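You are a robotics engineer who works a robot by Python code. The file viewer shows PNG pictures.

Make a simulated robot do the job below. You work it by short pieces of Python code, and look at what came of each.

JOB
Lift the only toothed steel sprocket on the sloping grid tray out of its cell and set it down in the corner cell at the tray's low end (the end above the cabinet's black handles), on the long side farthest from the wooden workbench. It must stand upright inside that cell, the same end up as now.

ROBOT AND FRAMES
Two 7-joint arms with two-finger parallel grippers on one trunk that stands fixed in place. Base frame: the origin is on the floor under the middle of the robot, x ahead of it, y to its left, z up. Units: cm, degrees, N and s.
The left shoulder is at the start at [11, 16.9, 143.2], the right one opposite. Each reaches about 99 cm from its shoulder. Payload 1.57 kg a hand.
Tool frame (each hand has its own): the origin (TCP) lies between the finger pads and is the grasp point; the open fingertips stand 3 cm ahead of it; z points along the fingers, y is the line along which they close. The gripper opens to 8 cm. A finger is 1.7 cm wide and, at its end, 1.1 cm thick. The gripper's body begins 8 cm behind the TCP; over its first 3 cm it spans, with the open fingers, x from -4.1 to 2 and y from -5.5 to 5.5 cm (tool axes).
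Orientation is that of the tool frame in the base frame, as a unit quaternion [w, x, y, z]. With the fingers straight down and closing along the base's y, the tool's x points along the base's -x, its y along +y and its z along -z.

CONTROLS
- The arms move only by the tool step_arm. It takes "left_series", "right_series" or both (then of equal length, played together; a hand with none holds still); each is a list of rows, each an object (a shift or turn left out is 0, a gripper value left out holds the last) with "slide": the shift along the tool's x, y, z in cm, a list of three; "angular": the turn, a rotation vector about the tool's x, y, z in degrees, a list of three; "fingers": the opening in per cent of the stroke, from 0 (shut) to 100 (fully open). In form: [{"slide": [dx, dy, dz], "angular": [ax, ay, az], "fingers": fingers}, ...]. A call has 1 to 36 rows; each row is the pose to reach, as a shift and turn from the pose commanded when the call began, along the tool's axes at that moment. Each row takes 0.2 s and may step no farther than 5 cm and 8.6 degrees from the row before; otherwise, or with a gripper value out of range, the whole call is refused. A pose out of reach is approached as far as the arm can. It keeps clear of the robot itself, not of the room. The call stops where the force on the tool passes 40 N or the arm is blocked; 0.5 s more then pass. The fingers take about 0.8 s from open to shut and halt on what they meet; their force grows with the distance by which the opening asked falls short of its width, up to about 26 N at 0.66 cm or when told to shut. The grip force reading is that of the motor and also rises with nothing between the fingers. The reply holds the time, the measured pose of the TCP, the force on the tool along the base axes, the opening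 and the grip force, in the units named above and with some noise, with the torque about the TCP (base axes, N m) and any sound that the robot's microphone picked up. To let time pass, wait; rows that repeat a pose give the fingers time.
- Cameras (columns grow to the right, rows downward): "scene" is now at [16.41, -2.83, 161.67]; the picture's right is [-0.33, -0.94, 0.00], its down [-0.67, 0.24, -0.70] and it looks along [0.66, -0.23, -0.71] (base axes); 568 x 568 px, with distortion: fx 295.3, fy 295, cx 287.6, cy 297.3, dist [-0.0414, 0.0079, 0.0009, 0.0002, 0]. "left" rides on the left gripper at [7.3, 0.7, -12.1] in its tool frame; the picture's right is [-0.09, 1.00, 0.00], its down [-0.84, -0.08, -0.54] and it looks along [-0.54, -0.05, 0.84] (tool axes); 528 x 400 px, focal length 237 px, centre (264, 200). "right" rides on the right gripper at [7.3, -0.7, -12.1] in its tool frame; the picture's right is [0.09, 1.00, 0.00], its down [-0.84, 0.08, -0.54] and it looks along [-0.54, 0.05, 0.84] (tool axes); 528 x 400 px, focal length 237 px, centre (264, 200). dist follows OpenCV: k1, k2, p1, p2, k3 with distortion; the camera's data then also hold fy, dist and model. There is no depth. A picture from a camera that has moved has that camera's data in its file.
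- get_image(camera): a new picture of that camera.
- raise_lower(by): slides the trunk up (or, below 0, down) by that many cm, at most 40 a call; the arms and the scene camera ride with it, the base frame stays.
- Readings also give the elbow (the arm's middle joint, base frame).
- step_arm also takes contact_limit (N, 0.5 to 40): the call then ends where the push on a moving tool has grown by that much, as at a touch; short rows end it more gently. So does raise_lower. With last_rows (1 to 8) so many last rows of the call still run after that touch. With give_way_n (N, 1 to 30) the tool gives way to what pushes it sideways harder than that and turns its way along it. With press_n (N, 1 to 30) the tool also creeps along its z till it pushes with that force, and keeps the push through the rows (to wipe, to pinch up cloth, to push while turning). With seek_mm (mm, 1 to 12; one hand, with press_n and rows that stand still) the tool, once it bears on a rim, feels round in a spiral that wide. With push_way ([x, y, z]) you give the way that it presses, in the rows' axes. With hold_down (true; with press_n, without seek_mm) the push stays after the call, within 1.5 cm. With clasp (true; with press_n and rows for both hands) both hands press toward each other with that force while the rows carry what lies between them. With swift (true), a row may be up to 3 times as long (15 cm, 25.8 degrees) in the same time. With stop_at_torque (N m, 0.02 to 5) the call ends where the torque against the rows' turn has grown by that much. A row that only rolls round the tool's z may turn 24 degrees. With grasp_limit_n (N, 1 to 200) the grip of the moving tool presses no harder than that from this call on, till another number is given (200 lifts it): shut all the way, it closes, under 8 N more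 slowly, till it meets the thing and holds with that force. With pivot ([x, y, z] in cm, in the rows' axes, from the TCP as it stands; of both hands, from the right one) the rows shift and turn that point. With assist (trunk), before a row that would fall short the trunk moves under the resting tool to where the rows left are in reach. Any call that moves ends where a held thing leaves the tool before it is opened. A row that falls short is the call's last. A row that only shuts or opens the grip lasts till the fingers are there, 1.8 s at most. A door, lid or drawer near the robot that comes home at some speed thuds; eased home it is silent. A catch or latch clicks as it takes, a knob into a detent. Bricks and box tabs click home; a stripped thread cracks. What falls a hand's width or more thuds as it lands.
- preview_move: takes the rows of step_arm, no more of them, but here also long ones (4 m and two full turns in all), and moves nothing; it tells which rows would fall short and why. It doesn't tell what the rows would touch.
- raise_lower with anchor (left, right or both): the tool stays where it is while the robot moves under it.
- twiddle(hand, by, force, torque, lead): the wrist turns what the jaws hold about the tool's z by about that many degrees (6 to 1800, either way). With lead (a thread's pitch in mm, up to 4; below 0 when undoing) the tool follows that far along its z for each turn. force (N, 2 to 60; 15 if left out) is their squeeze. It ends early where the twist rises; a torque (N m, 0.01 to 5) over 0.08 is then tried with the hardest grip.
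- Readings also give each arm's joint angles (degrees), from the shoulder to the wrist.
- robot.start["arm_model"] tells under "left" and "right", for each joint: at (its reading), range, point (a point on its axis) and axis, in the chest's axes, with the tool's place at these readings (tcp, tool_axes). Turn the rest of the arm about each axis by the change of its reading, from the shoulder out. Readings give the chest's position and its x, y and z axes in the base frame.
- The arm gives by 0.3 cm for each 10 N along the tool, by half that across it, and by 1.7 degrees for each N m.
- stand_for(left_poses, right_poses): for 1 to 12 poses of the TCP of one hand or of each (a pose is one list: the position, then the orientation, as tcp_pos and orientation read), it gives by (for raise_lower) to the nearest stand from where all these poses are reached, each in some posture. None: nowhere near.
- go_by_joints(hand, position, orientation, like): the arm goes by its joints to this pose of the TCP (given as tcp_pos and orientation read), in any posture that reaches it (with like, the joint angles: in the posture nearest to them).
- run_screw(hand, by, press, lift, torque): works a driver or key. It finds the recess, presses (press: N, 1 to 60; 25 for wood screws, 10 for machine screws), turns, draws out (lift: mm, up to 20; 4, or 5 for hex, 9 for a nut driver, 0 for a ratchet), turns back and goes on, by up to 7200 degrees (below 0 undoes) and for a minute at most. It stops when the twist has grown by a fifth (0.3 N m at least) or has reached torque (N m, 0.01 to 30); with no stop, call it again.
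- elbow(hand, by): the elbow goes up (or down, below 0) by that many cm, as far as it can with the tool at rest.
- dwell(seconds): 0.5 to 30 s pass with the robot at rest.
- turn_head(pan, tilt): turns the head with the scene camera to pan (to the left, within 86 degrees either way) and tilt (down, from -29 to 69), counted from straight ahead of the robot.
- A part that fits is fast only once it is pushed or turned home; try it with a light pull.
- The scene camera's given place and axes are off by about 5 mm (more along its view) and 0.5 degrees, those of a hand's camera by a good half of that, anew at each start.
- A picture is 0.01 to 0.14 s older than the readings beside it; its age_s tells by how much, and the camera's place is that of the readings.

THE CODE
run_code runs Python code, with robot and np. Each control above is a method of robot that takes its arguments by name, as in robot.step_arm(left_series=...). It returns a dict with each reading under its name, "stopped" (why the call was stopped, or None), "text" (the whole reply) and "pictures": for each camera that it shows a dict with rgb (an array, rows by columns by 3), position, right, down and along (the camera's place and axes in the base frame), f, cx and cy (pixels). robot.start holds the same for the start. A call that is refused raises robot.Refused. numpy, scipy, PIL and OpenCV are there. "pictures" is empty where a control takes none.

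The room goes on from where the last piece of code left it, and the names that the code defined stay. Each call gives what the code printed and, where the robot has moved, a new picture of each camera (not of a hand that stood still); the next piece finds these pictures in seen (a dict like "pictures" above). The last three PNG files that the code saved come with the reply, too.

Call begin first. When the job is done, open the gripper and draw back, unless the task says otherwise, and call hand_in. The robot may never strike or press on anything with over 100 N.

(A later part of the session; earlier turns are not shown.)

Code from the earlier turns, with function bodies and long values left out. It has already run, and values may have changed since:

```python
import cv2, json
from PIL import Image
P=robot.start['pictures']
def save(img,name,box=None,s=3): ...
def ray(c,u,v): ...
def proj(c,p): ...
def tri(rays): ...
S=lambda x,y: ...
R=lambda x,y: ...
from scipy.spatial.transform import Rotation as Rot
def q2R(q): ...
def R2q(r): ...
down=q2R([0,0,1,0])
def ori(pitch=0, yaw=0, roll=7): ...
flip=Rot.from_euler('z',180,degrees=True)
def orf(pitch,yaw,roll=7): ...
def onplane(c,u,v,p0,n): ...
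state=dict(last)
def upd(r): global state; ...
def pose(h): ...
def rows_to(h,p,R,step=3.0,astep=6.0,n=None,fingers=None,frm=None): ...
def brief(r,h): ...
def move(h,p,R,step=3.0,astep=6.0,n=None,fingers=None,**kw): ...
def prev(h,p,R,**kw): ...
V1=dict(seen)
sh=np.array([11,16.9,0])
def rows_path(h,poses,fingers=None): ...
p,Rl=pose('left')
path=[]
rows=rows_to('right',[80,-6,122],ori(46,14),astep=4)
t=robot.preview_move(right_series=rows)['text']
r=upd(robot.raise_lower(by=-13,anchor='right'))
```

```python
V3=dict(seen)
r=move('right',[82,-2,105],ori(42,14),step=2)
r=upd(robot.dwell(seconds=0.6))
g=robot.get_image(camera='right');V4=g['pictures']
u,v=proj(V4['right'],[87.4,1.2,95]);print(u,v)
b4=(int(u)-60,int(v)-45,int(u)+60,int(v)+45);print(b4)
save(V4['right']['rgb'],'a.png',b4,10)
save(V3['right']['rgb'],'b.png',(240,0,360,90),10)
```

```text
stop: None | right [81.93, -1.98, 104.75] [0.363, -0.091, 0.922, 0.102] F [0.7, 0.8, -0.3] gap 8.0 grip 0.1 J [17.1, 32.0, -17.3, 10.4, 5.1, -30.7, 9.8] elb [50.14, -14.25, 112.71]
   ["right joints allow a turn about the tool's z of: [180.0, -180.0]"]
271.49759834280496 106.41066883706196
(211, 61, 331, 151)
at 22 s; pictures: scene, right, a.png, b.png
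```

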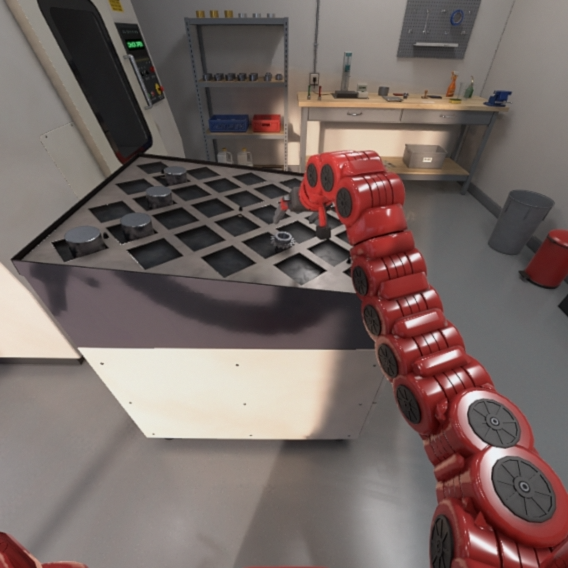

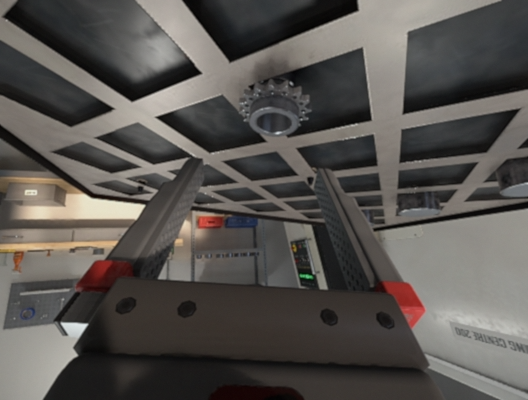

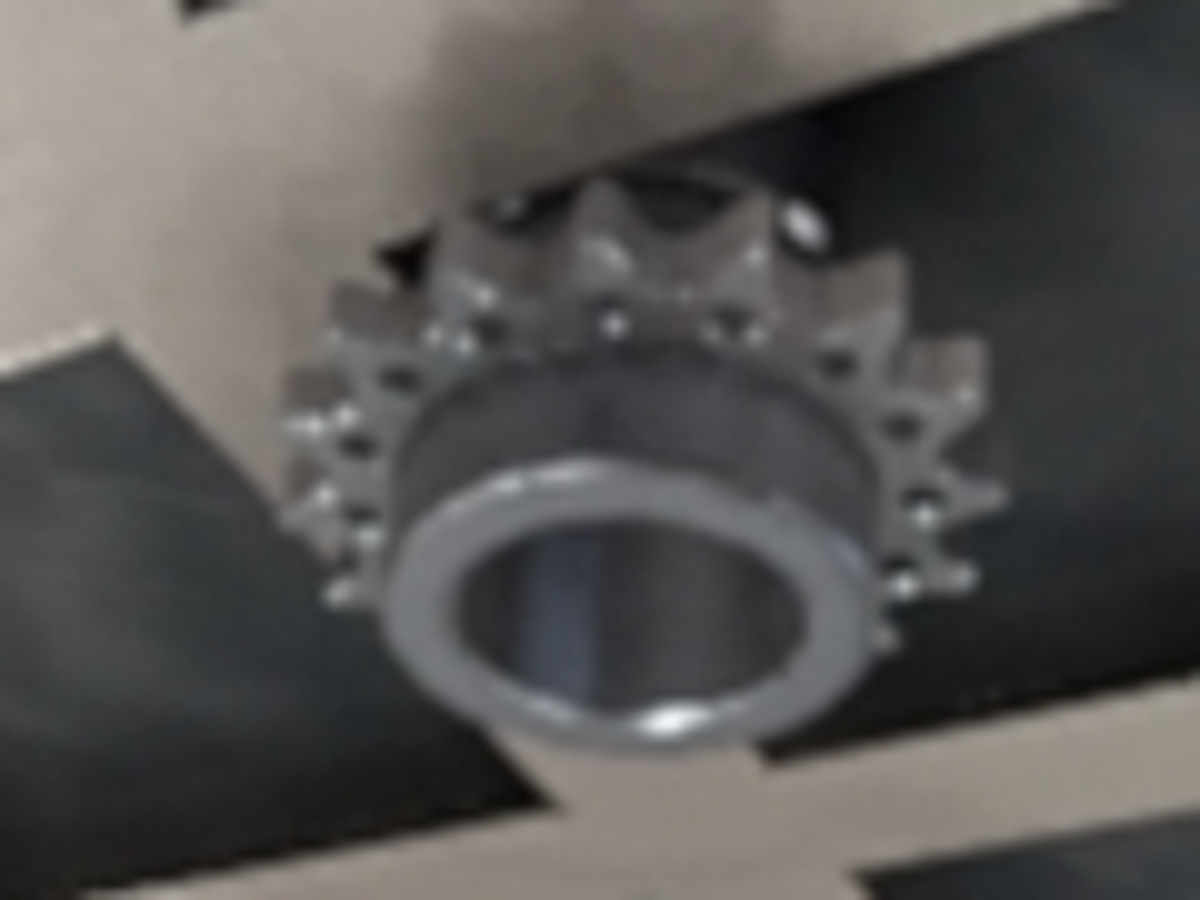

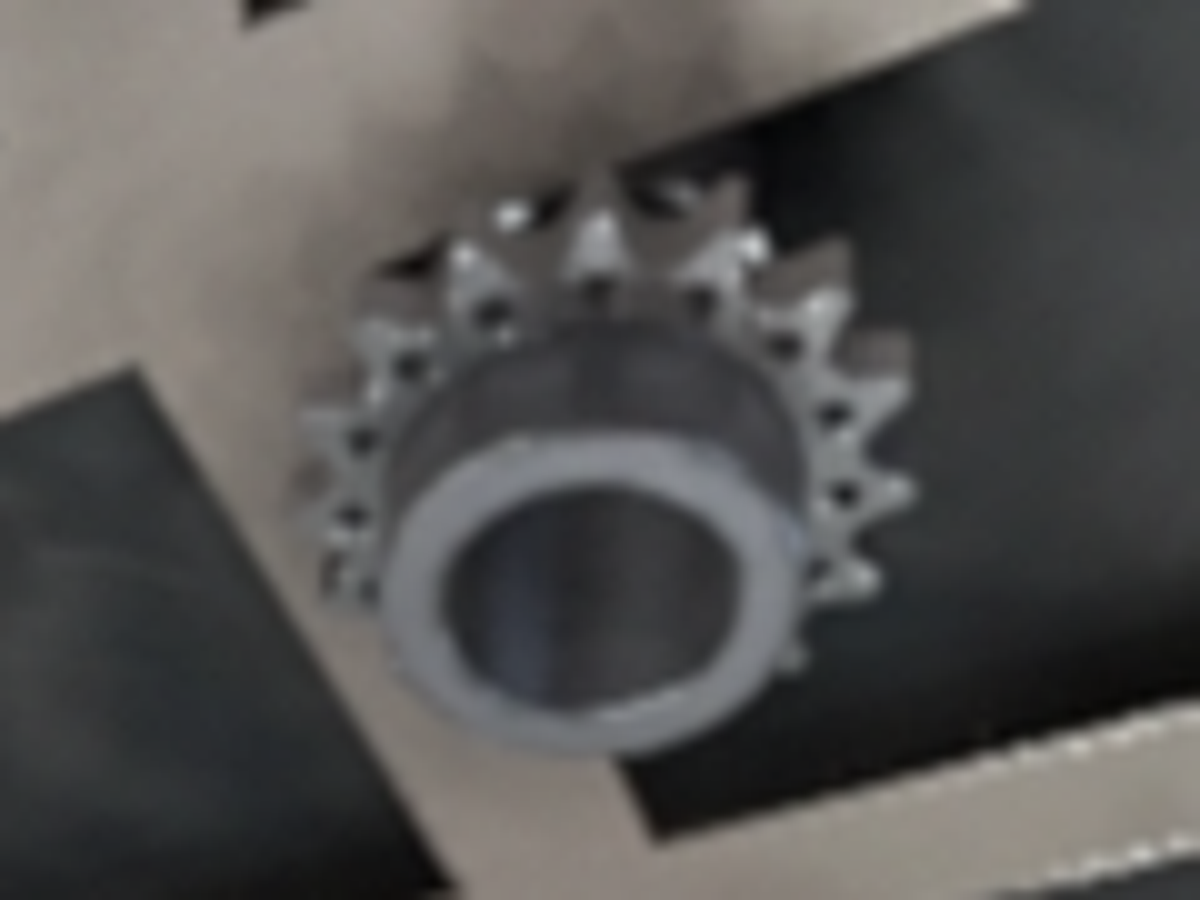

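```python
from scipy.optimize import least_squares
from scipy.ndimage import map_coordinates, gaussian_filter
views=[('right',P['right']),('right',V1['right']),('right',V3['right']),('right',V4['right']),('left',P['left']),('left',V1['left'])]
def corr(c,m):
    M=np.array([c['right'],c['down'],c['along']]).T
    M2=M@Rot.from_rotvec(m[3:6],degrees=True).as_matrix()
    d=dict(c);d['position']=c['position']+M@m[:3];d['right'],d['down'],d['along']=M2.T
    return d
def projN(c,Pn):
    d=np.atleast_2d(Pn)-c['position']; z=d@c['along']
    return np.stack([c['cx']+c['f']*(d@c['right'])/z,c['cy']+c['f']*(d@c['down'])/z],1)
def G(g): return np.array(g[:3]),Rot.from_euler('xyz',g[3:6],degrees=True)
def gp(g,i,j,k,t):
    o,Rg=G(g);h=g[7]
    C=np.array([[1,0],[0,1],[-1,0],[0,-1],[1,0]])
    i,j,k,t=map(np.atleast_1d,(i,j,k,t))
    xy=np.stack([i,j],1)*g[6]+h*(C[k]*(1-t[:,None])+C[k+1]*t[:,None])
    return o+Rg.apply(np.c_[xy,np.zeros(len(xy))])
g0=np.array([78,-21.4,90.8,7,0,0,9.08,6.8])
mount={'right':np.zeros(6),'left':np.zeros(6)}
def handmask(h):
    m=np.zeros((400,528),np.uint8)
    for poly in ([(180,150),(212,150),(205,210),(165,282),(335,285),(305,200),(308,150),(345,148),(410,255),(460,260),(475,400),(40,400),(50,310),(75,255),(105,252)],):
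        cv2.fillPoly(m,[np.array(poly)],1)
    return m
HM=handmask(0)
def collect(views,g,mount,rad):
    obs=[]
    for vi,(h,c0) in enumerate(views):
        c=corr(c0,mount[h]);gray=gaussian_filter(c0['rgb'].astype(float).mean(2),0.5)
        for i in range(0,4):
            for j in range(0,7):
                if (i+j)%2: continue
                for k in range(4):
                    for t in np.linspace(.15,.85,6):
                        a,b=projN(c,gp(g,[i,i],[j,j],[k,k],[t,t+.02]))
                        o,Rg=G(g);cc=projN(c,o+Rg.apply([i*g[6],j*g[6],0]))[0]
                        if not(8<a[0]<520 and 8<a[1]<392) or HM[int(a[1]),int(a[0])]: continue
                        e=(b-a)/np.linalg.norm(b-a);n=np.array([e[1],-e[0]])
                        if n@(a-cc)<0:n=-n
                        s=np.arange(-rad,rad+.01,.25)
                        pr=map_coordinates(gray,[a[1]-.5+s*n[1],a[0]-.5+s*n[0]],order=1)
                        gr=pr[6:]-pr[:-6];m=gr.argmax()
                        if gr[m]<30 or m in(0,len(gr)-1):continue
                        w=np.clip(gr-0.7*gr[m],0,None)*(abs(np.arange(len(gr))-m)<6)
                        q=a+n*(w@s[3:-3]/w.sum())
                        obs.append((vi,i,j,k,t,q[0],q[1],n[0],n[1]))
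    return np.array(obs)
def fit(views,g,mount,obs):
    def res(x):
        g=x[:8];mt={'right':x[8:14],'left':x[14:20]};out=[]
        for vi,(h,c0) in enumerate(views):
            o=obs[obs[:,0]==vi]
            if len(o)==0: continue
            uv=projN(corr(corr(c0,mt[h]),x[20+6*vi:26+6*vi]),gp(g,o[:,1],o[:,2],o[:,3].astype(int),o[:,4]))
            out.append(((uv-o[:,5:7])*o[:,7:9]).sum(1))
        out.append(x[8:20]/np.tile([.25]*3+[.3]*3,2))
        out.append(x[20:]/np.tile([.05]*3+[.1]*3,len(views)))
        return np.concatenate(out)
    s=least_squares(res,np.r_[g,mount['right'],mount['left'],np.zeros(6*len(views))],loss='soft_l1',f_scale=0.5)
    print(len(obs),np.median(abs(s.fun[:len(obs)])).round(2),s.x[:8].round(2),s.x[8:14].round(2),s.x[14:20].round(2))
    return s.x[:8],{'right':s.x[8:14],'left':s.x[14:20]},[corr(corr(c0,s.x[8:14] if h=='right' else s.x[14:20]),s.x[20+6*vi:26+6*vi]) for vi,(h,c0) in enumerate(views)]
g=g0
for rad in (7,4,3):
    obs=collect(views,g,mount,rad);g,mount,cams=fit(views,g,mount,obs)
def draw(c,box,s,curves,name):
    im=np.array(Image.fromarray(c['rgb']).crop(box).resize((int((box[2]-box[0])*s),int((box[3]-box[1])*s)),Image.BICUBIC))
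    for cv,col in curves:
        uv=(projN(c,cv)-box[:2])*s
        cv2.polylines(im,[np.round(uv).astype(np.int32)],False,col,1,cv2.LINE_AA)
    Image.fromarray(im).save(name)
def cell(i,j): return gp(g,[i]*5,[j]*5,[0,1,2,3,3],[0,0,0,0,1.])
cells=[(cell(i,j),(0,255,0)) for i in range(4) for j in range(7) if (i+j)%2==0]
draw(cams[3],(0,0,528,250),2.5,cells,'a.png');draw(cams[1],(0,0,528,300),2.5,cells,'b.png')
```

```text
1125 0.15 [ 7.781e+01 -2.111e+01  9.068e+01  7.000e+00 -6.000e-02  7.000e-02
  9.100e+00  7.020e+00] [ 0.33 -0.1  -0.46 -0.03 -0.11 -0.16] [-0.04  0.05 -0.01 -0.14  0.23  0.11]
1126 0.16 [ 7.783e+01 -2.114e+01  9.065e+01  7.020e+00 -8.000e-02  5.000e-02
  9.110e+00  7.030e+00] [ 0.29 -0.13 -0.46 -0.07 -0.11 -0.14] [-0.04  0.05 -0.01 -0.16  0.23  0.12]
1126 0.16 [ 7.782e+01 -2.112e+01  9.066e+01  7.020e+00 -8.000e-02  5.000e-02
  9.110e+00  7.030e+00] [ 0.31 -0.13 -0.46 -0.06 -0.1  -0.14] [-0.05  0.05 -0.01 -0.16  0.23  0.13]
at 22 s; pictures: a.png, b.png
```

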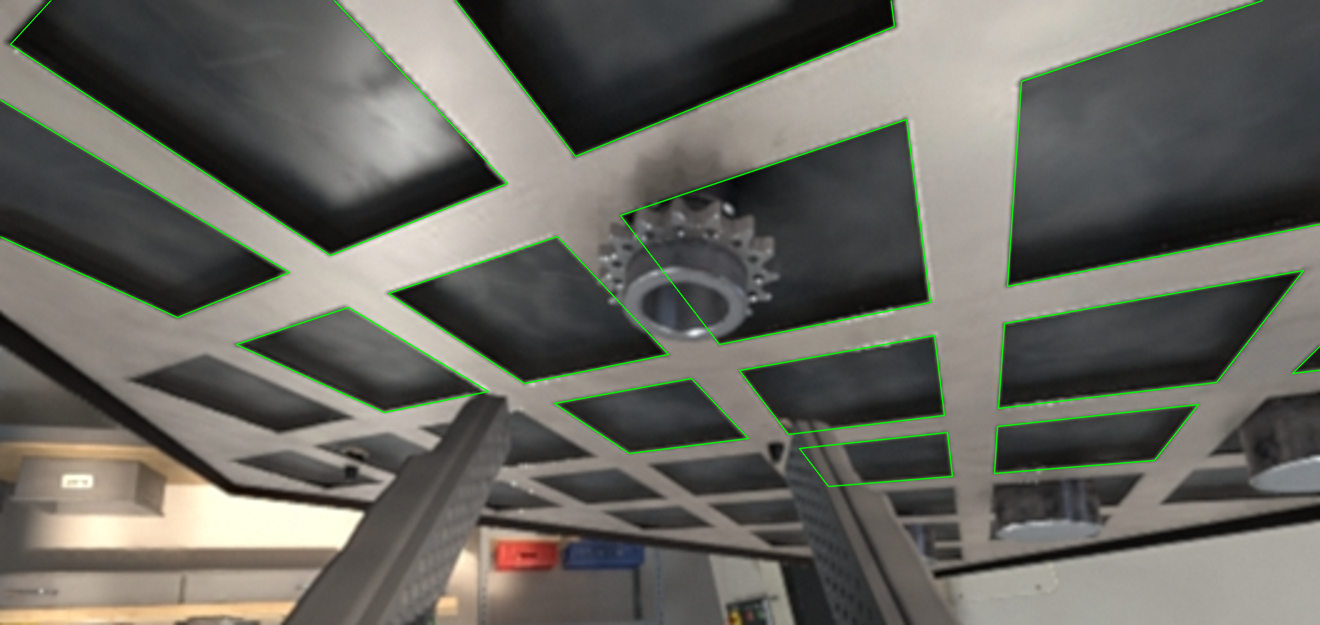

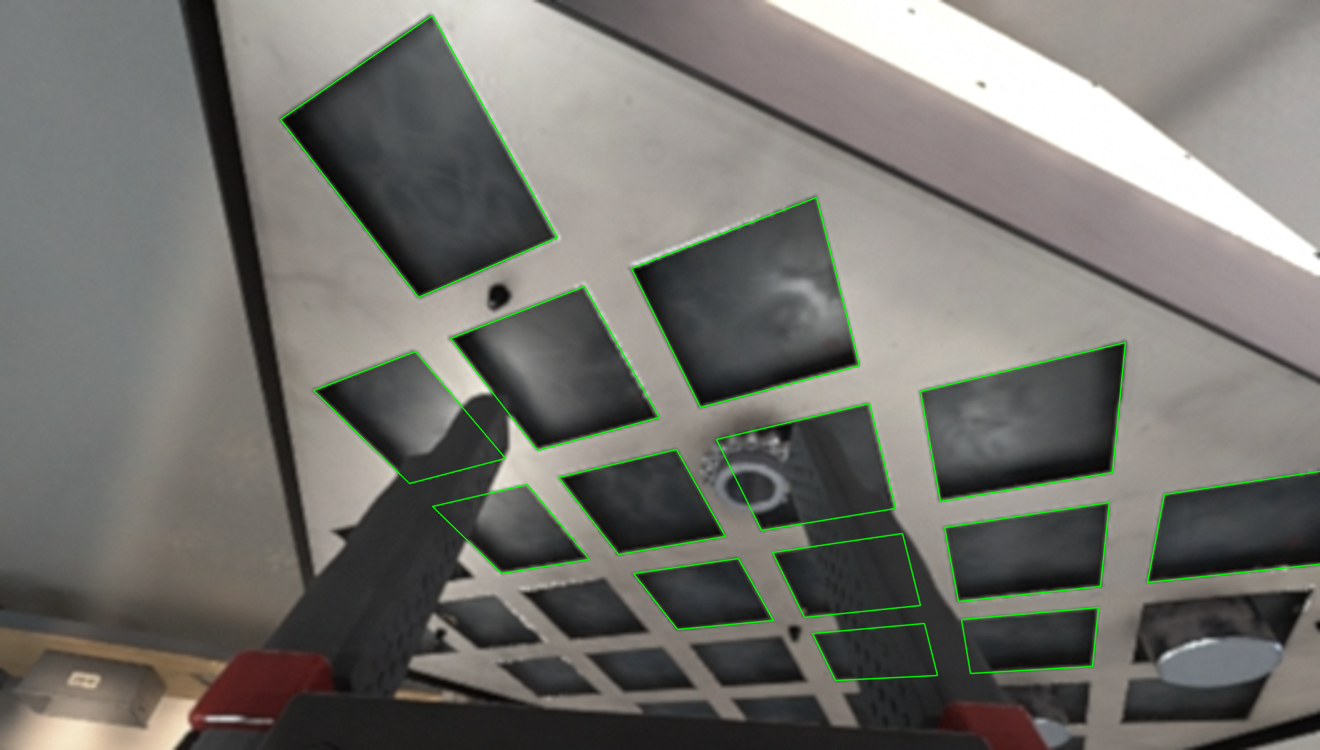

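```python
np.set_printoptions(suppress=True)
O,RG=G(g);N=RG.apply([0,0,1])
T=lambda p:RG.inv().apply(np.array(p)-O)
B=lambda q:O+RG.apply(q)
top,e=tri([ray(cams[3],211+63.2,61+62.0),ray(cams[2],240+59.3,59.8),ray(cams[1],240+541/9,130+586/9),ray(cams[5],30+466/9,120+540/9),ray(cams[0],220+716/3.5,60+675/3.5)])
print(top,e,T(top))
tt=T(top)
def circ(r,z,c=None):
    c=tt if c is None else c
    a=np.linspace(0,2*np.pi,90);return B(np.c_[c[0]+r*np.cos(a),c[1]+r*np.sin(a),np.full(90,z)])
# tooth tips, top face
for a,b in [((1005,495),(915,490)),((975,395),(910,390)),((900,315),(848,300)),((758,255),(755,243)),((598,245),(598,215)),((330,600),(322,590)),((975,578),(878,578))]:
    p,e=tri([ray(cams[3],211+a[0]/10,61+a[1]/10),ray(cams[2],240+b[0]/10,b[1]/10)]);q=T(p);print((q-[tt[0],tt[1],0]).round(2),np.hypot(*(q-tt)[:2]).round(2),e)
cv=[(circ(2.1,tt[2]),(0,255,0)),(circ(1.45,tt[2]),(0,255,0)),(circ(2.1,tt[2]-1.2),(255,255,0)),(circ(3.1,tt[2]-1.2),(255,255,0)),(circ(3.1,tt[2]-1.9),(255,0,0)),(circ(2.1,-1),(0,255,255))]
draw(cams[3],b4,10,cv,'a.png');draw(cams[5],(30,120,160,220),9,cv,'b.png')
```

```text
[86.81319787  1.35487853 96.74368242] [0.0, 0.04, 0.04, 0.02, 0.06] [ 9.02446767 23.04451696  3.27975159]
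[-1.36  3.1   1.97] 3.39 [0.01, 0.01]
[-2.28  2.37  1.8 ] 3.29 [0.05, 0.05]
[-2.91  1.28  1.77] 3.18 [0.01, 0.01]
[-3.46 -0.15  2.15] 3.46 [0.11, 0.11]
[-3.01 -1.48  2.02] 3.36 [0.03, 0.03]
[ 1.61 -2.59  2.72] 3.05 [0.04, 0.04]
[-0.32  3.33  2.13] 3.34 [0.03, 0.03]
at 22 s; pictures: a.png, b.png
```

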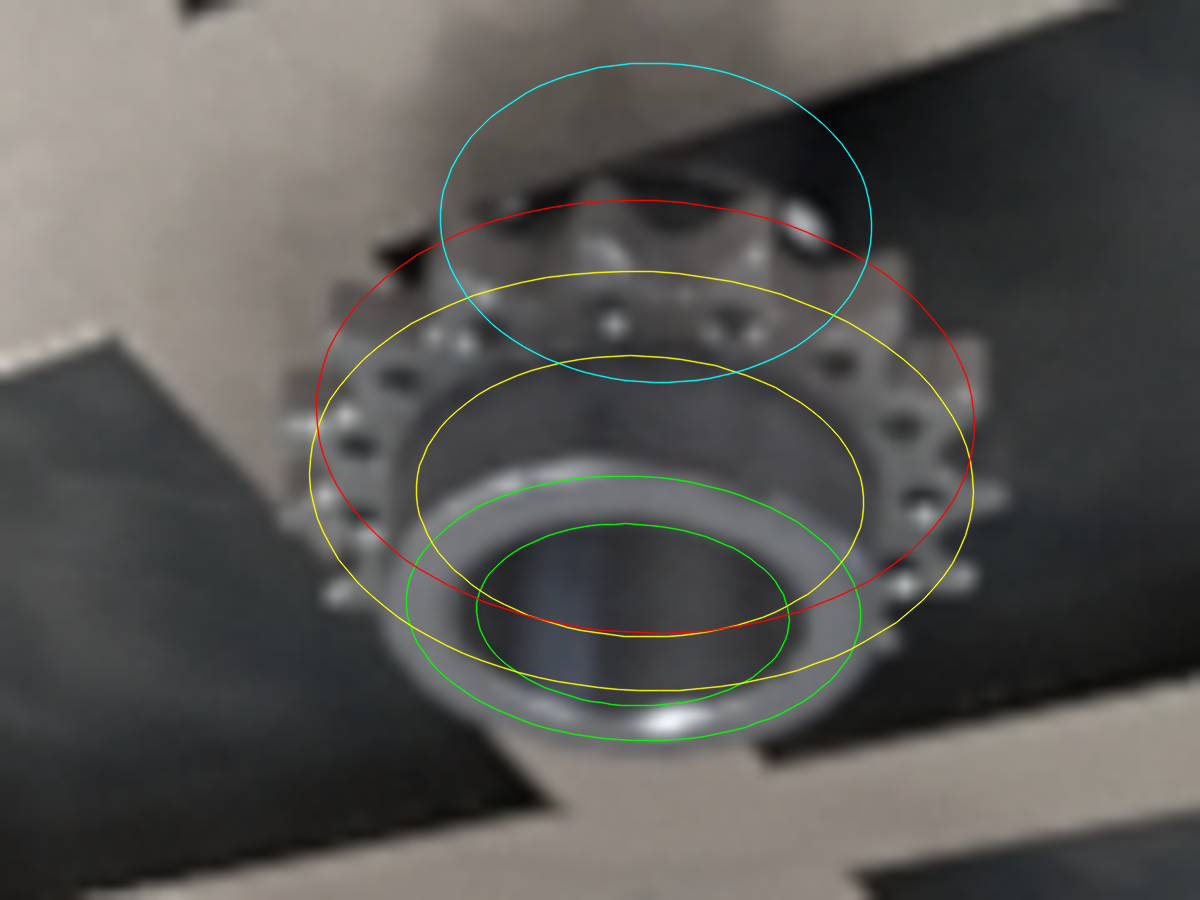

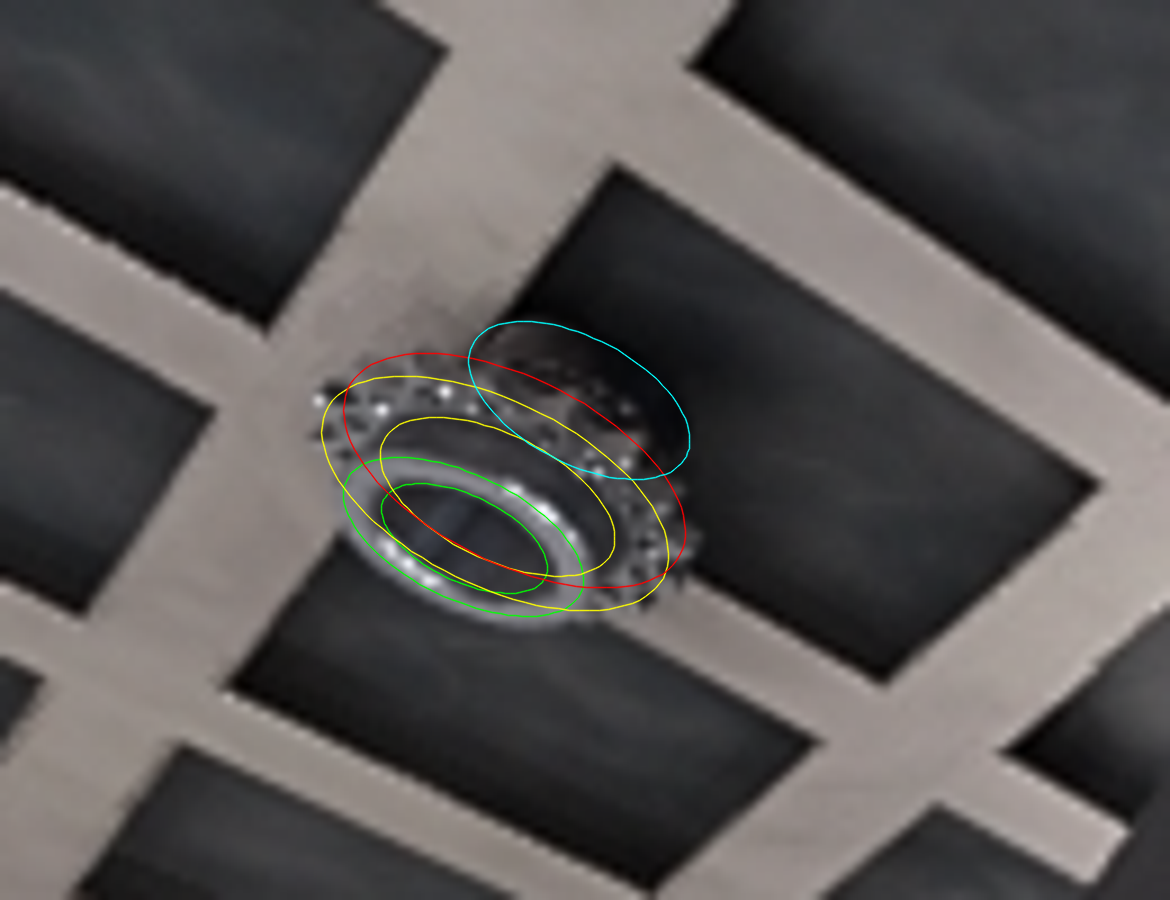

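```python
r=move('right',[81,-4,113],ori(45,14),step=2)
def grasp(cxy,pitch,yaw,w0=0.45,up=0):
    R=RG*Rot.from_euler('z',yaw,degrees=True)*Rot.from_euler('y',-pitch,degrees=True)*down*flip
    corner=B([cxy[0],cxy[1],w0+up])
    return corner-R.apply([-0.85,0,3.0]),R
print(grasp(tt,45,14))
p0,R0=pose('right')
for s in (1,-1):
  for ys,yg in ((14,-5),(5,-14),(23,4)):
    path=[(p0,R0*Rot.from_euler('z',s*a,degrees=True)) for a in (60,120,170)]
    path+=[grasp(tt,45,ys,up=10),grasp(tt,45,ys,up=4),grasp(tt,45,ys),grasp(tt,45,ys,up=5),grasp([0,-1.5],45,yg,up=5),grasp([0,-1.5],45,yg),grasp([0,-1.5],45,yg,up=8)]
    try: print(s,ys,yg,robot.preview_move(right_series=rows_path('right',path))['text'])
    except Exception as e: print(s,e)
```

```text
stop: None | right [81.07, -4.02, 113.03] [0.385, -0.089, 0.913, 0.101] F [-0.1, 0.6, -0.5] gap 8.0 grip 0.1 J [12.2, 35.0, -11.5, 10.4, 11.5, -32.7, 8.2] elb [49.33, -15.51, 117.79]
   ["right joints allow a turn about the tool's z of: [180.0, -180.0]"]
(array([85.33860008,  1.00162209, 96.59020942]), Rotation.from_matrix(array([[ 0.68507162,  0.24295667,  0.68676702],
                            [ 0.08400688, -0.96280386,  0.25681036],
                            [ 0.72361573, -0.11824034, -0.67999963]])))
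1 14 -5 every row is in reach
1 5 -14 right hand would fall short: row 10 (row 10: joint 6, 7 at its end (1 is at the shoulder); short by 2.6 cm and 0.0 degrees; another posture of the arm reaches the last pose; with assist the robot looks for a place from which the rows are in reach)
1 23 4 right hand would fall short: row 8, 9, 10 (row 8: joint 7 at its end (1 is at the shoulder); short by 0.2 cm and 3.0 degrees; another posture of the arm reaches the last pose; with assist the robot looks for a place from which the rows are in reach)
-1 14 -5 every row is in reach
-1 5 -14 right hand would fall short: row 10 (row 10: joint 6, 7 at its end (1 is at the shoulder); short by 3.1 cm and 0.0 degrees; another posture of the arm reaches the last pose; with assist the robot looks for a place from which the rows are in reach)
-1 23 4 right hand would fall short: row 4, 8, 9, 10 (row 4: joint 2 at its end (1 is at the shoulder); short by 3.1 cm and 124.0 degrees; another posture of the arm reaches the last pose; with assist the robot looks for a place from which the rows are in reach)
at 23 s; pictures: scene, right
```

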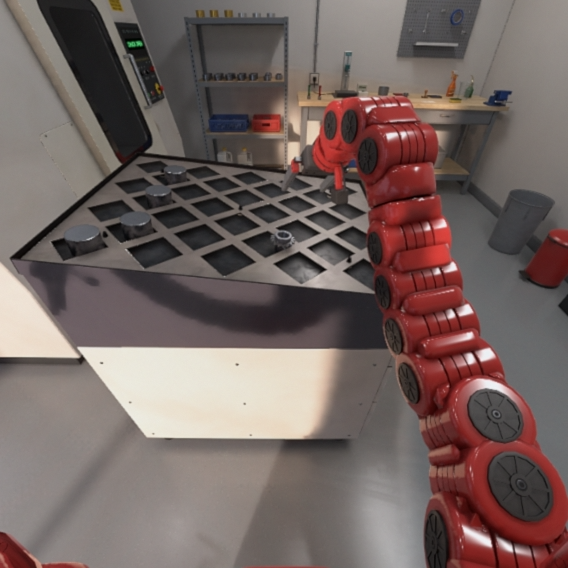

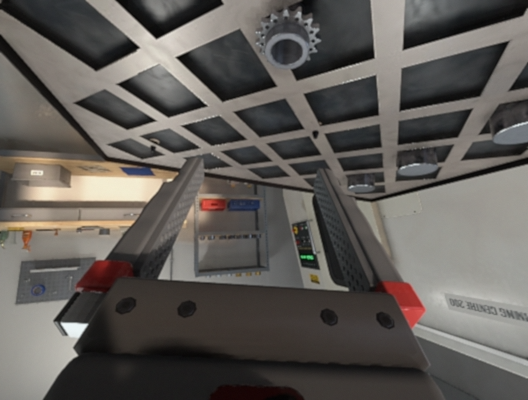

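```python
V5=dict(seen)
r=upd(robot.step_arm(right_series=[{'angular':[0,0,-10.*i]} for i in range(1,19)]));brief(r,'right')
V6=robot.get_image(camera='right')['pictures']
save(V6['right']['rgb'],'a.png',None,2)
prev('right',*grasp([0,-1.5],45,-5,up=7),step=2)
```

```text
stop: None | right [81.15, -4.15, 113.05] [-0.101, 0.913, 0.087, 0.385] F [-0.4, 1.6, 0.3] gap 8.0 grip 0.0 J [14.8, 34.9, -13.3, 10.4, 11.2, -32.4, -170.9] elb [49.44, -15.61, 117.79]
   ["right joints allow a turn about the tool's z of: [360.0, 0.0]"]
right hand would fall short: row 12 (row 12: joint 3, 7 at its end (1 is at the shoulder); short by 1.1 cm and 1.0 degrees; another posture of the arm reaches the last pose; with assist the robot looks for a place from which the rows are in reach)
at 28 s; pictures: scene, right, a.png
```

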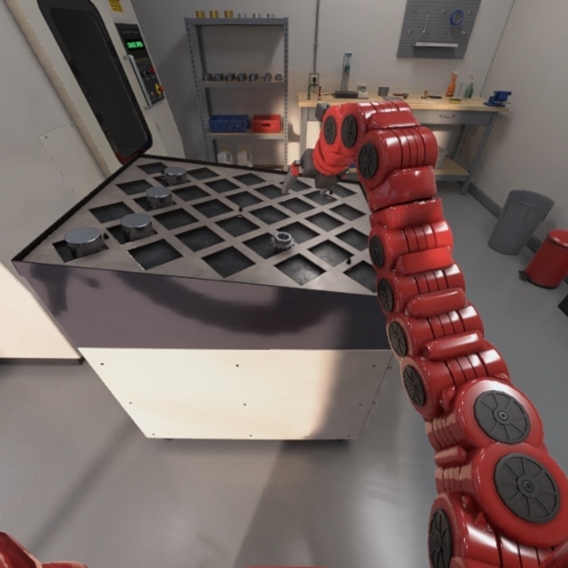

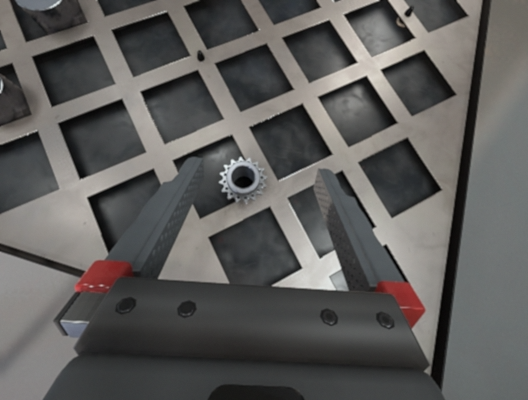

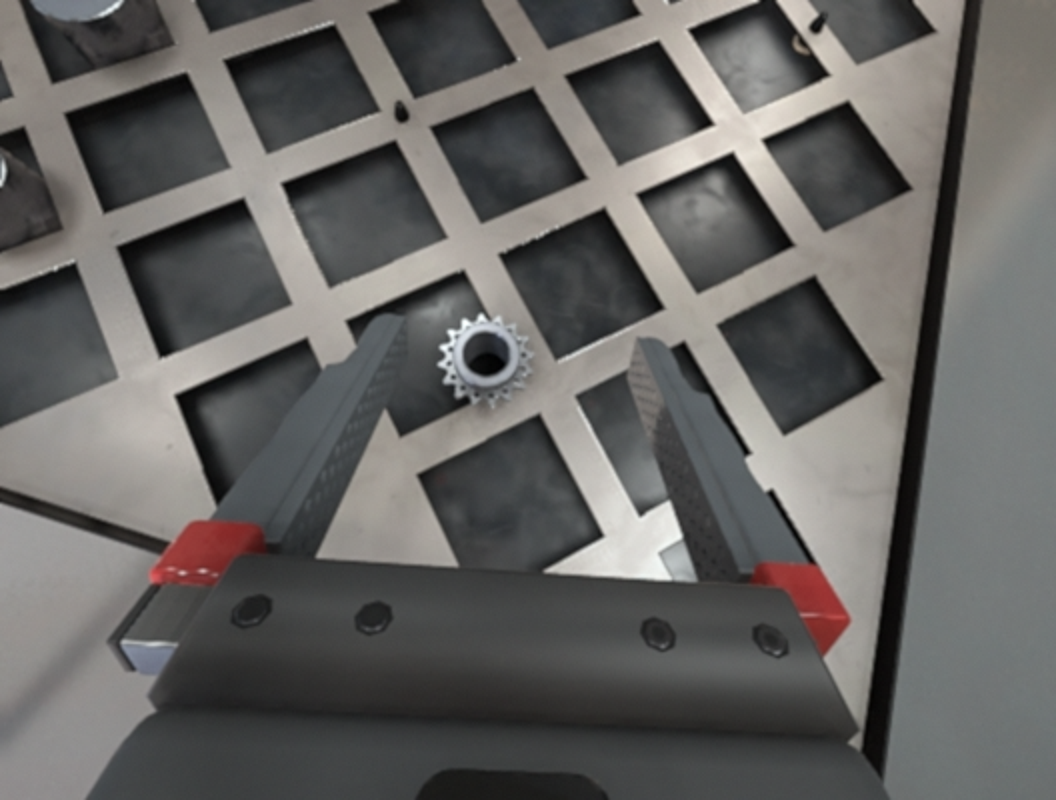

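```python
def interp(wps,step=2.0,astep=4,start=None):
    out=[];p0,R0=start if start else pose('right')
    for p,R in wps:
        a=(R0.inv()*R).as_rotvec(degrees=True);n=int(max(1,np.ceil(np.linalg.norm(p-p0)/step),np.ceil(np.linalg.norm(a)/astep)))
        out+=[(p0+(p-p0)*i/n,R0*Rot.from_rotvec(a*i/n,degrees=True)) for i in range(1,n+1)]
        p0,R0=p,R
    return out
for pit in (42,48):
  for yg in (-25,-15,-10,-5,0,10,20):
    path=interp([grasp(tt,pit,14,up=6),grasp(tt,pit,14),grasp(tt,pit,14,up=5),grasp([0,-1.5],pit,yg,up=5),grasp([0,-1.5],pit,yg),grasp([0,-1.5],pit,yg,up=7)],step=3,astep=8)
    print(pit,yg,len(path),robot.preview_move(right_series=rows_path('right',path))['text'][:170])
views+=[('right',V5['right']),('right',V6['right'])]
for rad in (5,3):
    obs=collect(views,g,mount,rad);g,mount,cams=fit(views,g,mount,obs)
```

```text
42 -25 24 every row is in reach
42 -15 24 every row is in reach
42 -10 24 right hand would fall short: row 21 (row 21: joint 3, 7 at its end (1 is at the shoulder); short by 1.7 cm and 0.0 degrees; another posture of the arm reaches the last po
42 -5 24 right hand would fall short: row 20, 21, 22 (row 20: joint 3, 7 at its end (1 is at the shoulder); short by 1.8 cm and 0.0 degrees; another posture of the arm reaches the
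42 0 24 right hand would fall short: row 19, 20, 21, 22, 23 (row 19: joint 3, 7 at its end (1 is at the shoulder); short by 1.9 cm and 1.0 degrees; another posture of the arm rea
42 10 24 right hand would fall short: row 17, 18, 19, 20, 21, 22, 23, 24 (row 17: joint 3, 7 at its end (1 is at the shoulder); short by 1.0 cm and 0.0 degrees; another posture of
42 20 24 right hand would fall short: row 13, 14, 15, 16, 17, 18, 19, 20, 21, 22, 23, 24 (row 13: joint 2, 7 at its end (1 is at the shoulder); short by 0.9 cm and 1.0 degrees; an
48 -25 24 every row is in reach
48 -15 24 right hand would fall short: row 19, 20, 21, 22, 23 (row 19: joint 3, 7 at its end (1 is at the shoulder); short by 1.1 cm and 1.0 degrees; another posture of the arm rea
48 -10 24 right hand would fall short: row 18, 19, 20, 21, 22, 23, 24 (row 18: joint 3, 7 at its end (1 is at the shoulder); short by 2.9 cm and 3.0 degrees; another posture of the
48 -5 24 right hand would fall short: row 17, 18, 19, 20, 21, 22, 23, 24 (row 17: joint 3, 7 at its end (1 is at the shoulder); short by 2.0 cm and 1.0 degrees; another posture of
48 0 24 right hand would fall short: row 16, 17, 18, 19, 20, 21, 22, 23, 24 (row 16: joint 3, 7 at its end (1 is at the shoulder); short by 1.0 cm and 0.0 degrees; another postur
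48 10 24 right hand would fall short: row 16, 17, 18, 19, 20, 21, 22, 23, 24 (row 16: joint 3, 7 at its end (1 is at the shoulder); short by 2.9 cm and 0.0 degrees; another postur
48 20 24 right hand would fall short: row 14, 15, 16, 17, 18, 19, 20, 21, 22, 23, 24 (row 14: joint 2, 3, 7 at its end (1 is at the shoulder); short by 1.0 cm and 1.0 degrees; ano
1595 0.15 [ 77.73 -21.13  90.66   6.96   0.02   0.04   9.1    7.02] [ 0.35 -0.12 -0.5   0.04 -0.15 -0.15] [-0.03  0.03 -0.   -0.06  0.18  0.11]
1587 0.15 [ 77.73 -21.14  90.66   6.96   0.03   0.04   9.11   7.02] [ 0.35 -0.12 -0.5   0.04 -0.15 -0.15] [-0.02  0.03 -0.   -0.06  0.18  0.1 ]
at 28 s; pictures: scene
```

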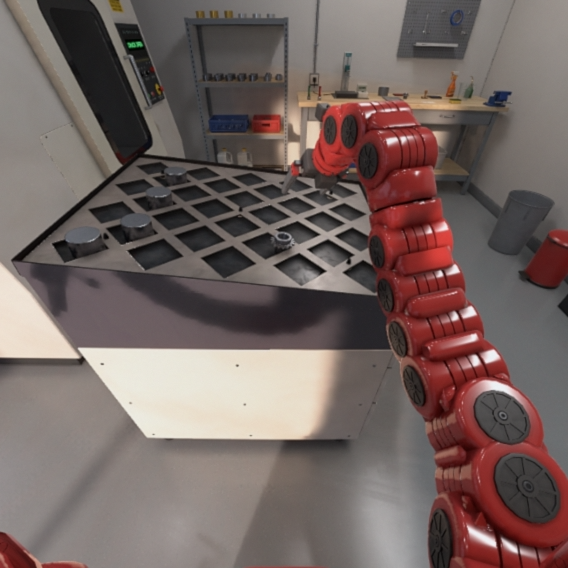

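```python
O,RG=G(g);N=RG.apply([0,0,1])
top,e=tri([ray(cams[3],211+63.2,61+62.0),ray(cams[2],240+59.3,59.8),ray(cams[1],240+541/9,130+586/9),ray(cams[5],30+466/9,120+540/9),ray(cams[0],220+716/3.5,60+675/3.5)])
tt=T(top);print(tt,e)
PIT=43
r=move('right',*grasp(tt,PIT,14,up=5),step=1.5)
r=upd(robot.dwell(seconds=0.6));brief(r,'right')
V7=robot.get_image(camera='right')['pictures']
views+=[('right',V7['right'])]
obs=collect(views,g,mount,3);g,mount,cams=fit(views,g,mount,obs);O,RG=G(g);N=RG.apply([0,0,1])
def fingers(h='right',gap=None):
    p,R=pose(h);gap=gap or state[h+'_finger_gap']
    return [(p+R.apply([[.85,s*gap/2,-4],[.85,s*gap/2,3],[-.85,s*gap/2,3],[-.85,s*gap/2,-4]]),(255,0,255)) for s in(1,-1)]
def spr(c=None,dz=0): return [(circ(2.28,tt[2]+dz,c),(0,255,0)),(circ(1.6,tt[2]+dz,c),(0,255,0)),(circ(3.4,2.05+dz,c),(255,255,0))]
draw(cams[-1],(160,100,370,260),6,spr()+fingers()+cells,'a.png')
```

```text
[ 9.02248858 23.04280661  3.2806147 ] [0.0, 0.04, 0.04, 0.02, 0.06]
stop: None | right [85.32, 0.53, 101.63] [-0.102, 0.919, 0.093, 0.369] F [-0.1, -0.3, -0.3] gap 8.0 grip 0.0 J [11.9, 34.1, -14.7, 4.5, 7.5, -24.5, -171.1] elb [51.29, -12.5, 113.15]
   ["right joints allow a turn about the tool's z of: [360.0, 0.0]"]
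stop: None | right [85.43, 0.52, 101.67] [-0.102, 0.919, 0.093, 0.369] F [0.6, 0.9, 0.6] gap 8.0 grip 0.0 J [12.1, 34.0, -14.9, 4.7, 7.3, -24.6, -171.0] elb [51.05, -12.4, 113.16]
1757 0.16 [ 77.7  -21.16  90.74   6.94   0.02   0.04   9.09   7.02] [ 0.31 -0.1  -0.52  0.05 -0.14 -0.17] [-0.13  0.03 -0.01 -0.07  0.17  0.09]
at 30 s; pictures: scene, right, a.png
```

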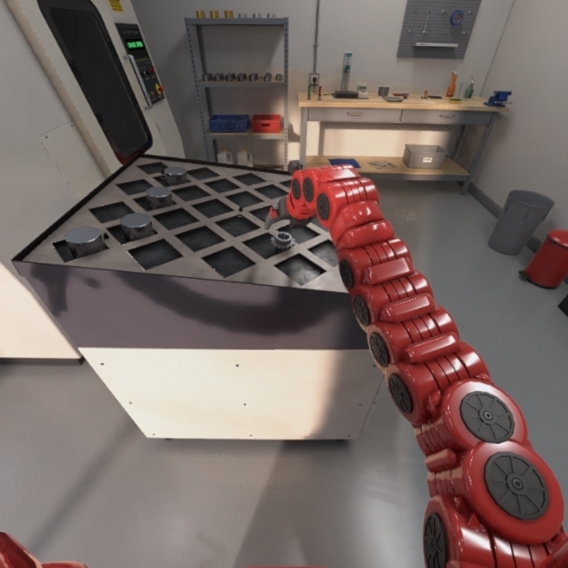

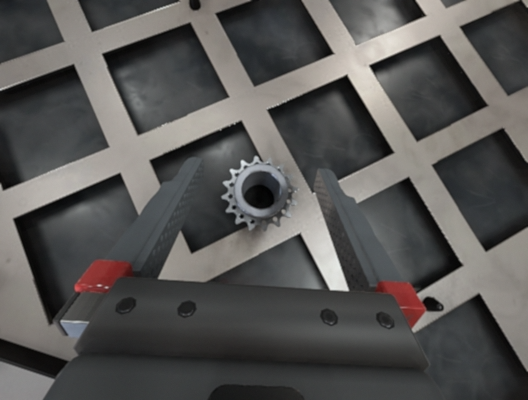

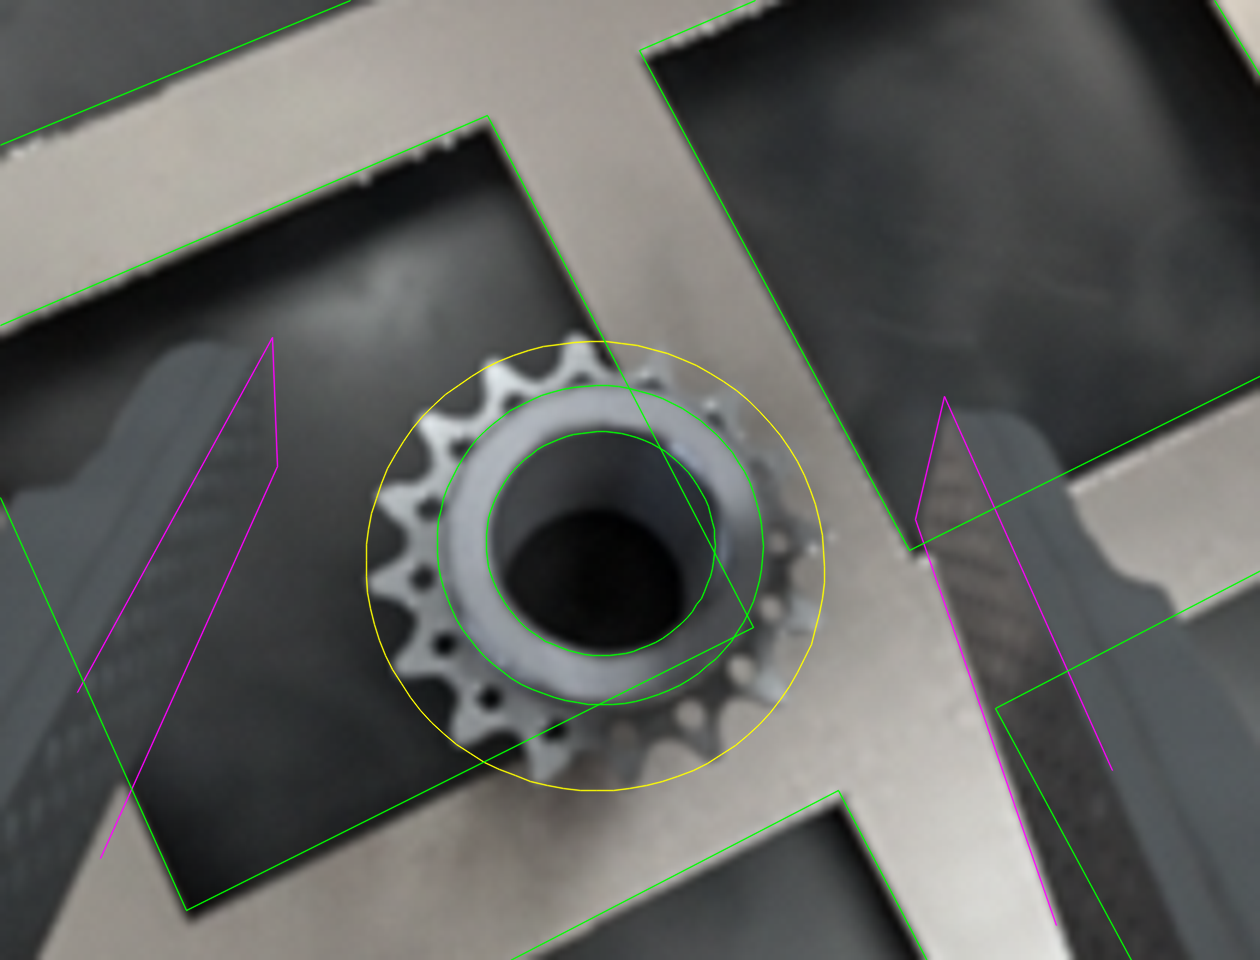

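```python
top,e=tri([ray(cams[3],211+63.2,61+62.0),ray(cams[2],240+59.3,59.8),ray(cams[5],30+466/9,120+540/9),ray(cams[-1],160+606/6,100+541/6)])
tt=T(top);print(tt,e)
pin,e=tri([ray(cams[1],498/2.5,303/2.5),ray(cams[-1],437,306)]);print('pin',T(pin),e)
r=move('right',*grasp(tt,PIT,14,up=2),step=0.8,contact_limit=5)
r=upd(robot.dwell(seconds=0.6));brief(r,'right');print(grasp(tt,PIT,14,up=2)[0])
def look(name='a.png',curves=None,box=(160,90,370,250)):
    c=corr(robot.get_image(camera='right')['pictures']['right'],mount['right'])
    draw(c,box,6,curves if curves is not None else spr()+fingers(),name);return c
c8=look()
```

```text
[ 9.04611866 22.98836918  3.23747413] [0.02, 0.02, 0.01, 0.02]
pin [4.56684494 4.8218245  1.10318646] [0.07, 0.07]
stop: None | right [85.29, 0.73, 98.54] [-0.101, 0.919, 0.093, 0.368] F [-0.7, -0.3, 0.2] gap 8.0 grip 0.1 J [13.8, 32.2, -16.5, 5.7, 4.3, -24.4, -170.6] elb [51.58, -12.44, 110.19]
   ["right joints allow a turn about the tool's z of: [360.0, 0.0]"]
stop: None | right [85.24, 0.73, 98.5] [-0.102, 0.919, 0.093, 0.368] F [-0.6, 0.4, 0.2] gap 8.0 grip 0.1 J [14.0, 32.1, -16.6, 5.9, 4.1, -24.5, -170.5] elb [51.1, -12.36, 110.29]
[85.34914415  0.68975105 98.66090848]
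at 33 s; pictures: scene, right, a.png
```

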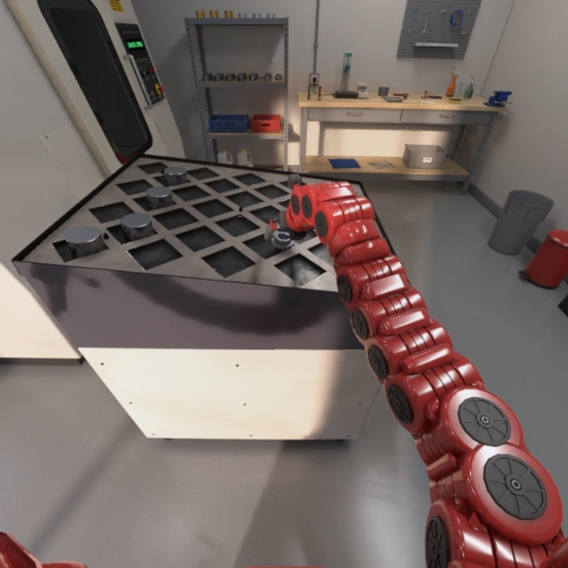

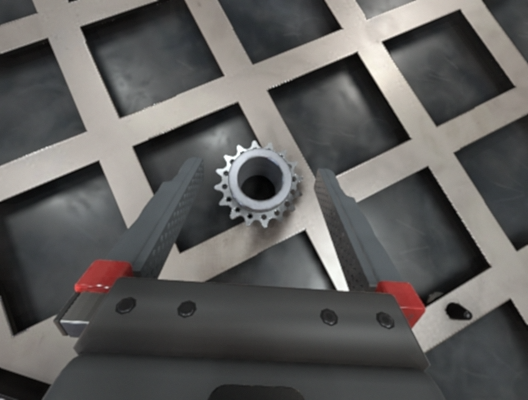

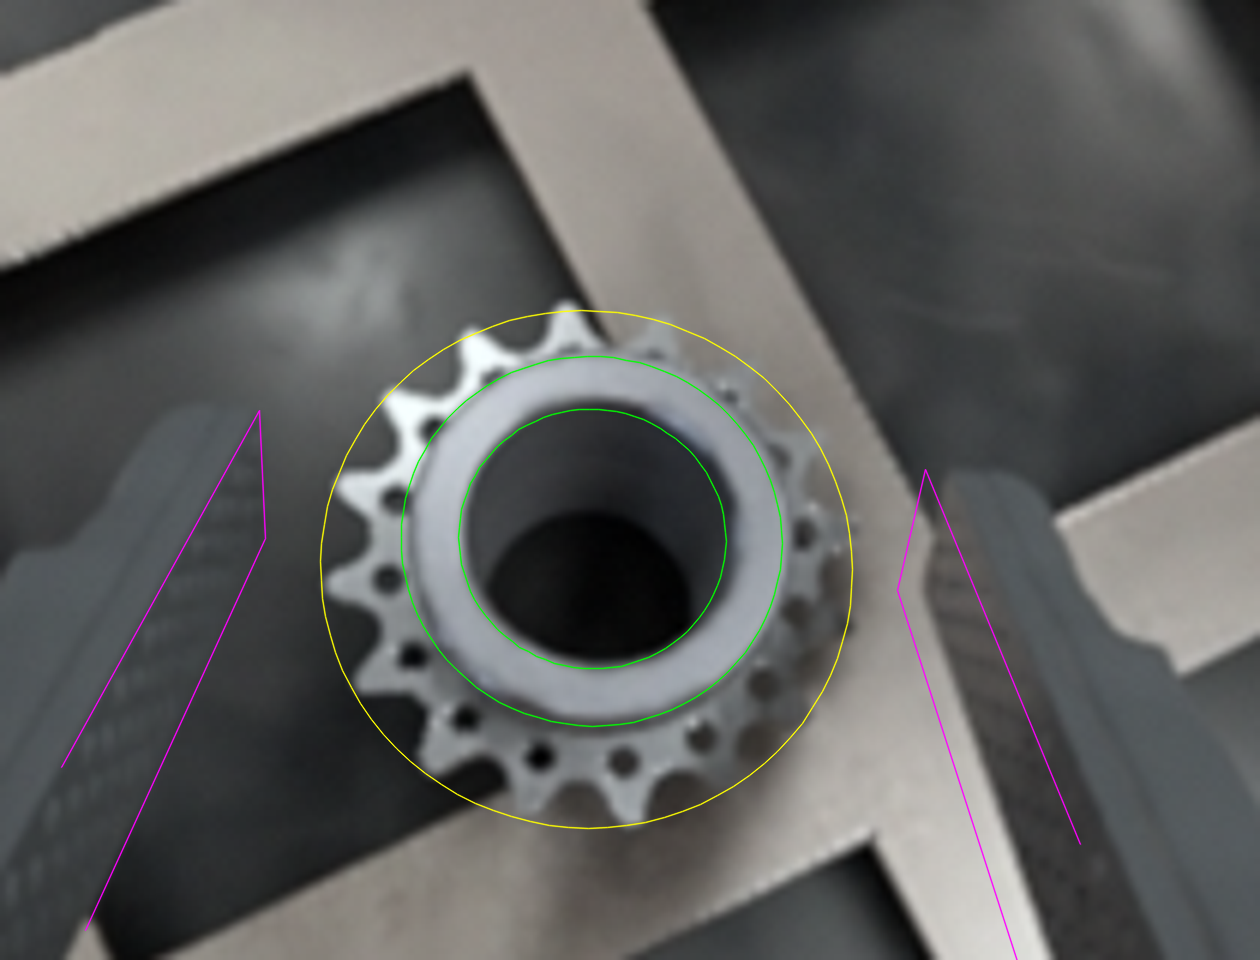

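```python
p,R=pose('right')
r=move('right',p-1.85*N,R,step=0.4,contact_limit=4)
r=upd(robot.dwell(seconds=0.6));brief(r,'right');print(grasp(tt,PIT,14)[0]);F0=np.array(r['right_force'])
p,R=pose('right');print('corner',T(p+R.apply([-.85,0,3])))
c9=look()
```

```text
stop: None | right [85.34, 0.9, 96.8] [-0.101, 0.919, 0.093, 0.369] F [0.3, 0.7, 0.4] gap 8.0 grip 0.1 J [13.3, 30.9, -16.5, 6.6, 2.0, -24.5, -171.0] elb [51.16, -12.16, 108.46]
   ["right joints allow a turn about the tool's z of: [360.0, 0.0]"]
stop: None | right [85.33, 0.9, 96.77] [-0.102, 0.919, 0.093, 0.368] F [-0.2, -0.1, 0.6] gap 8.0 grip 0.2 J [13.3, 30.8, -16.5, 6.6, 2.0, -24.5, -171.0] elb [51.16, -12.16, 108.46]
[85.34821801  0.93156853 96.67558144]
corner [ 9.01662948 22.97648954  0.54298313]
at 35 s; pictures: scene, right, a.png
```

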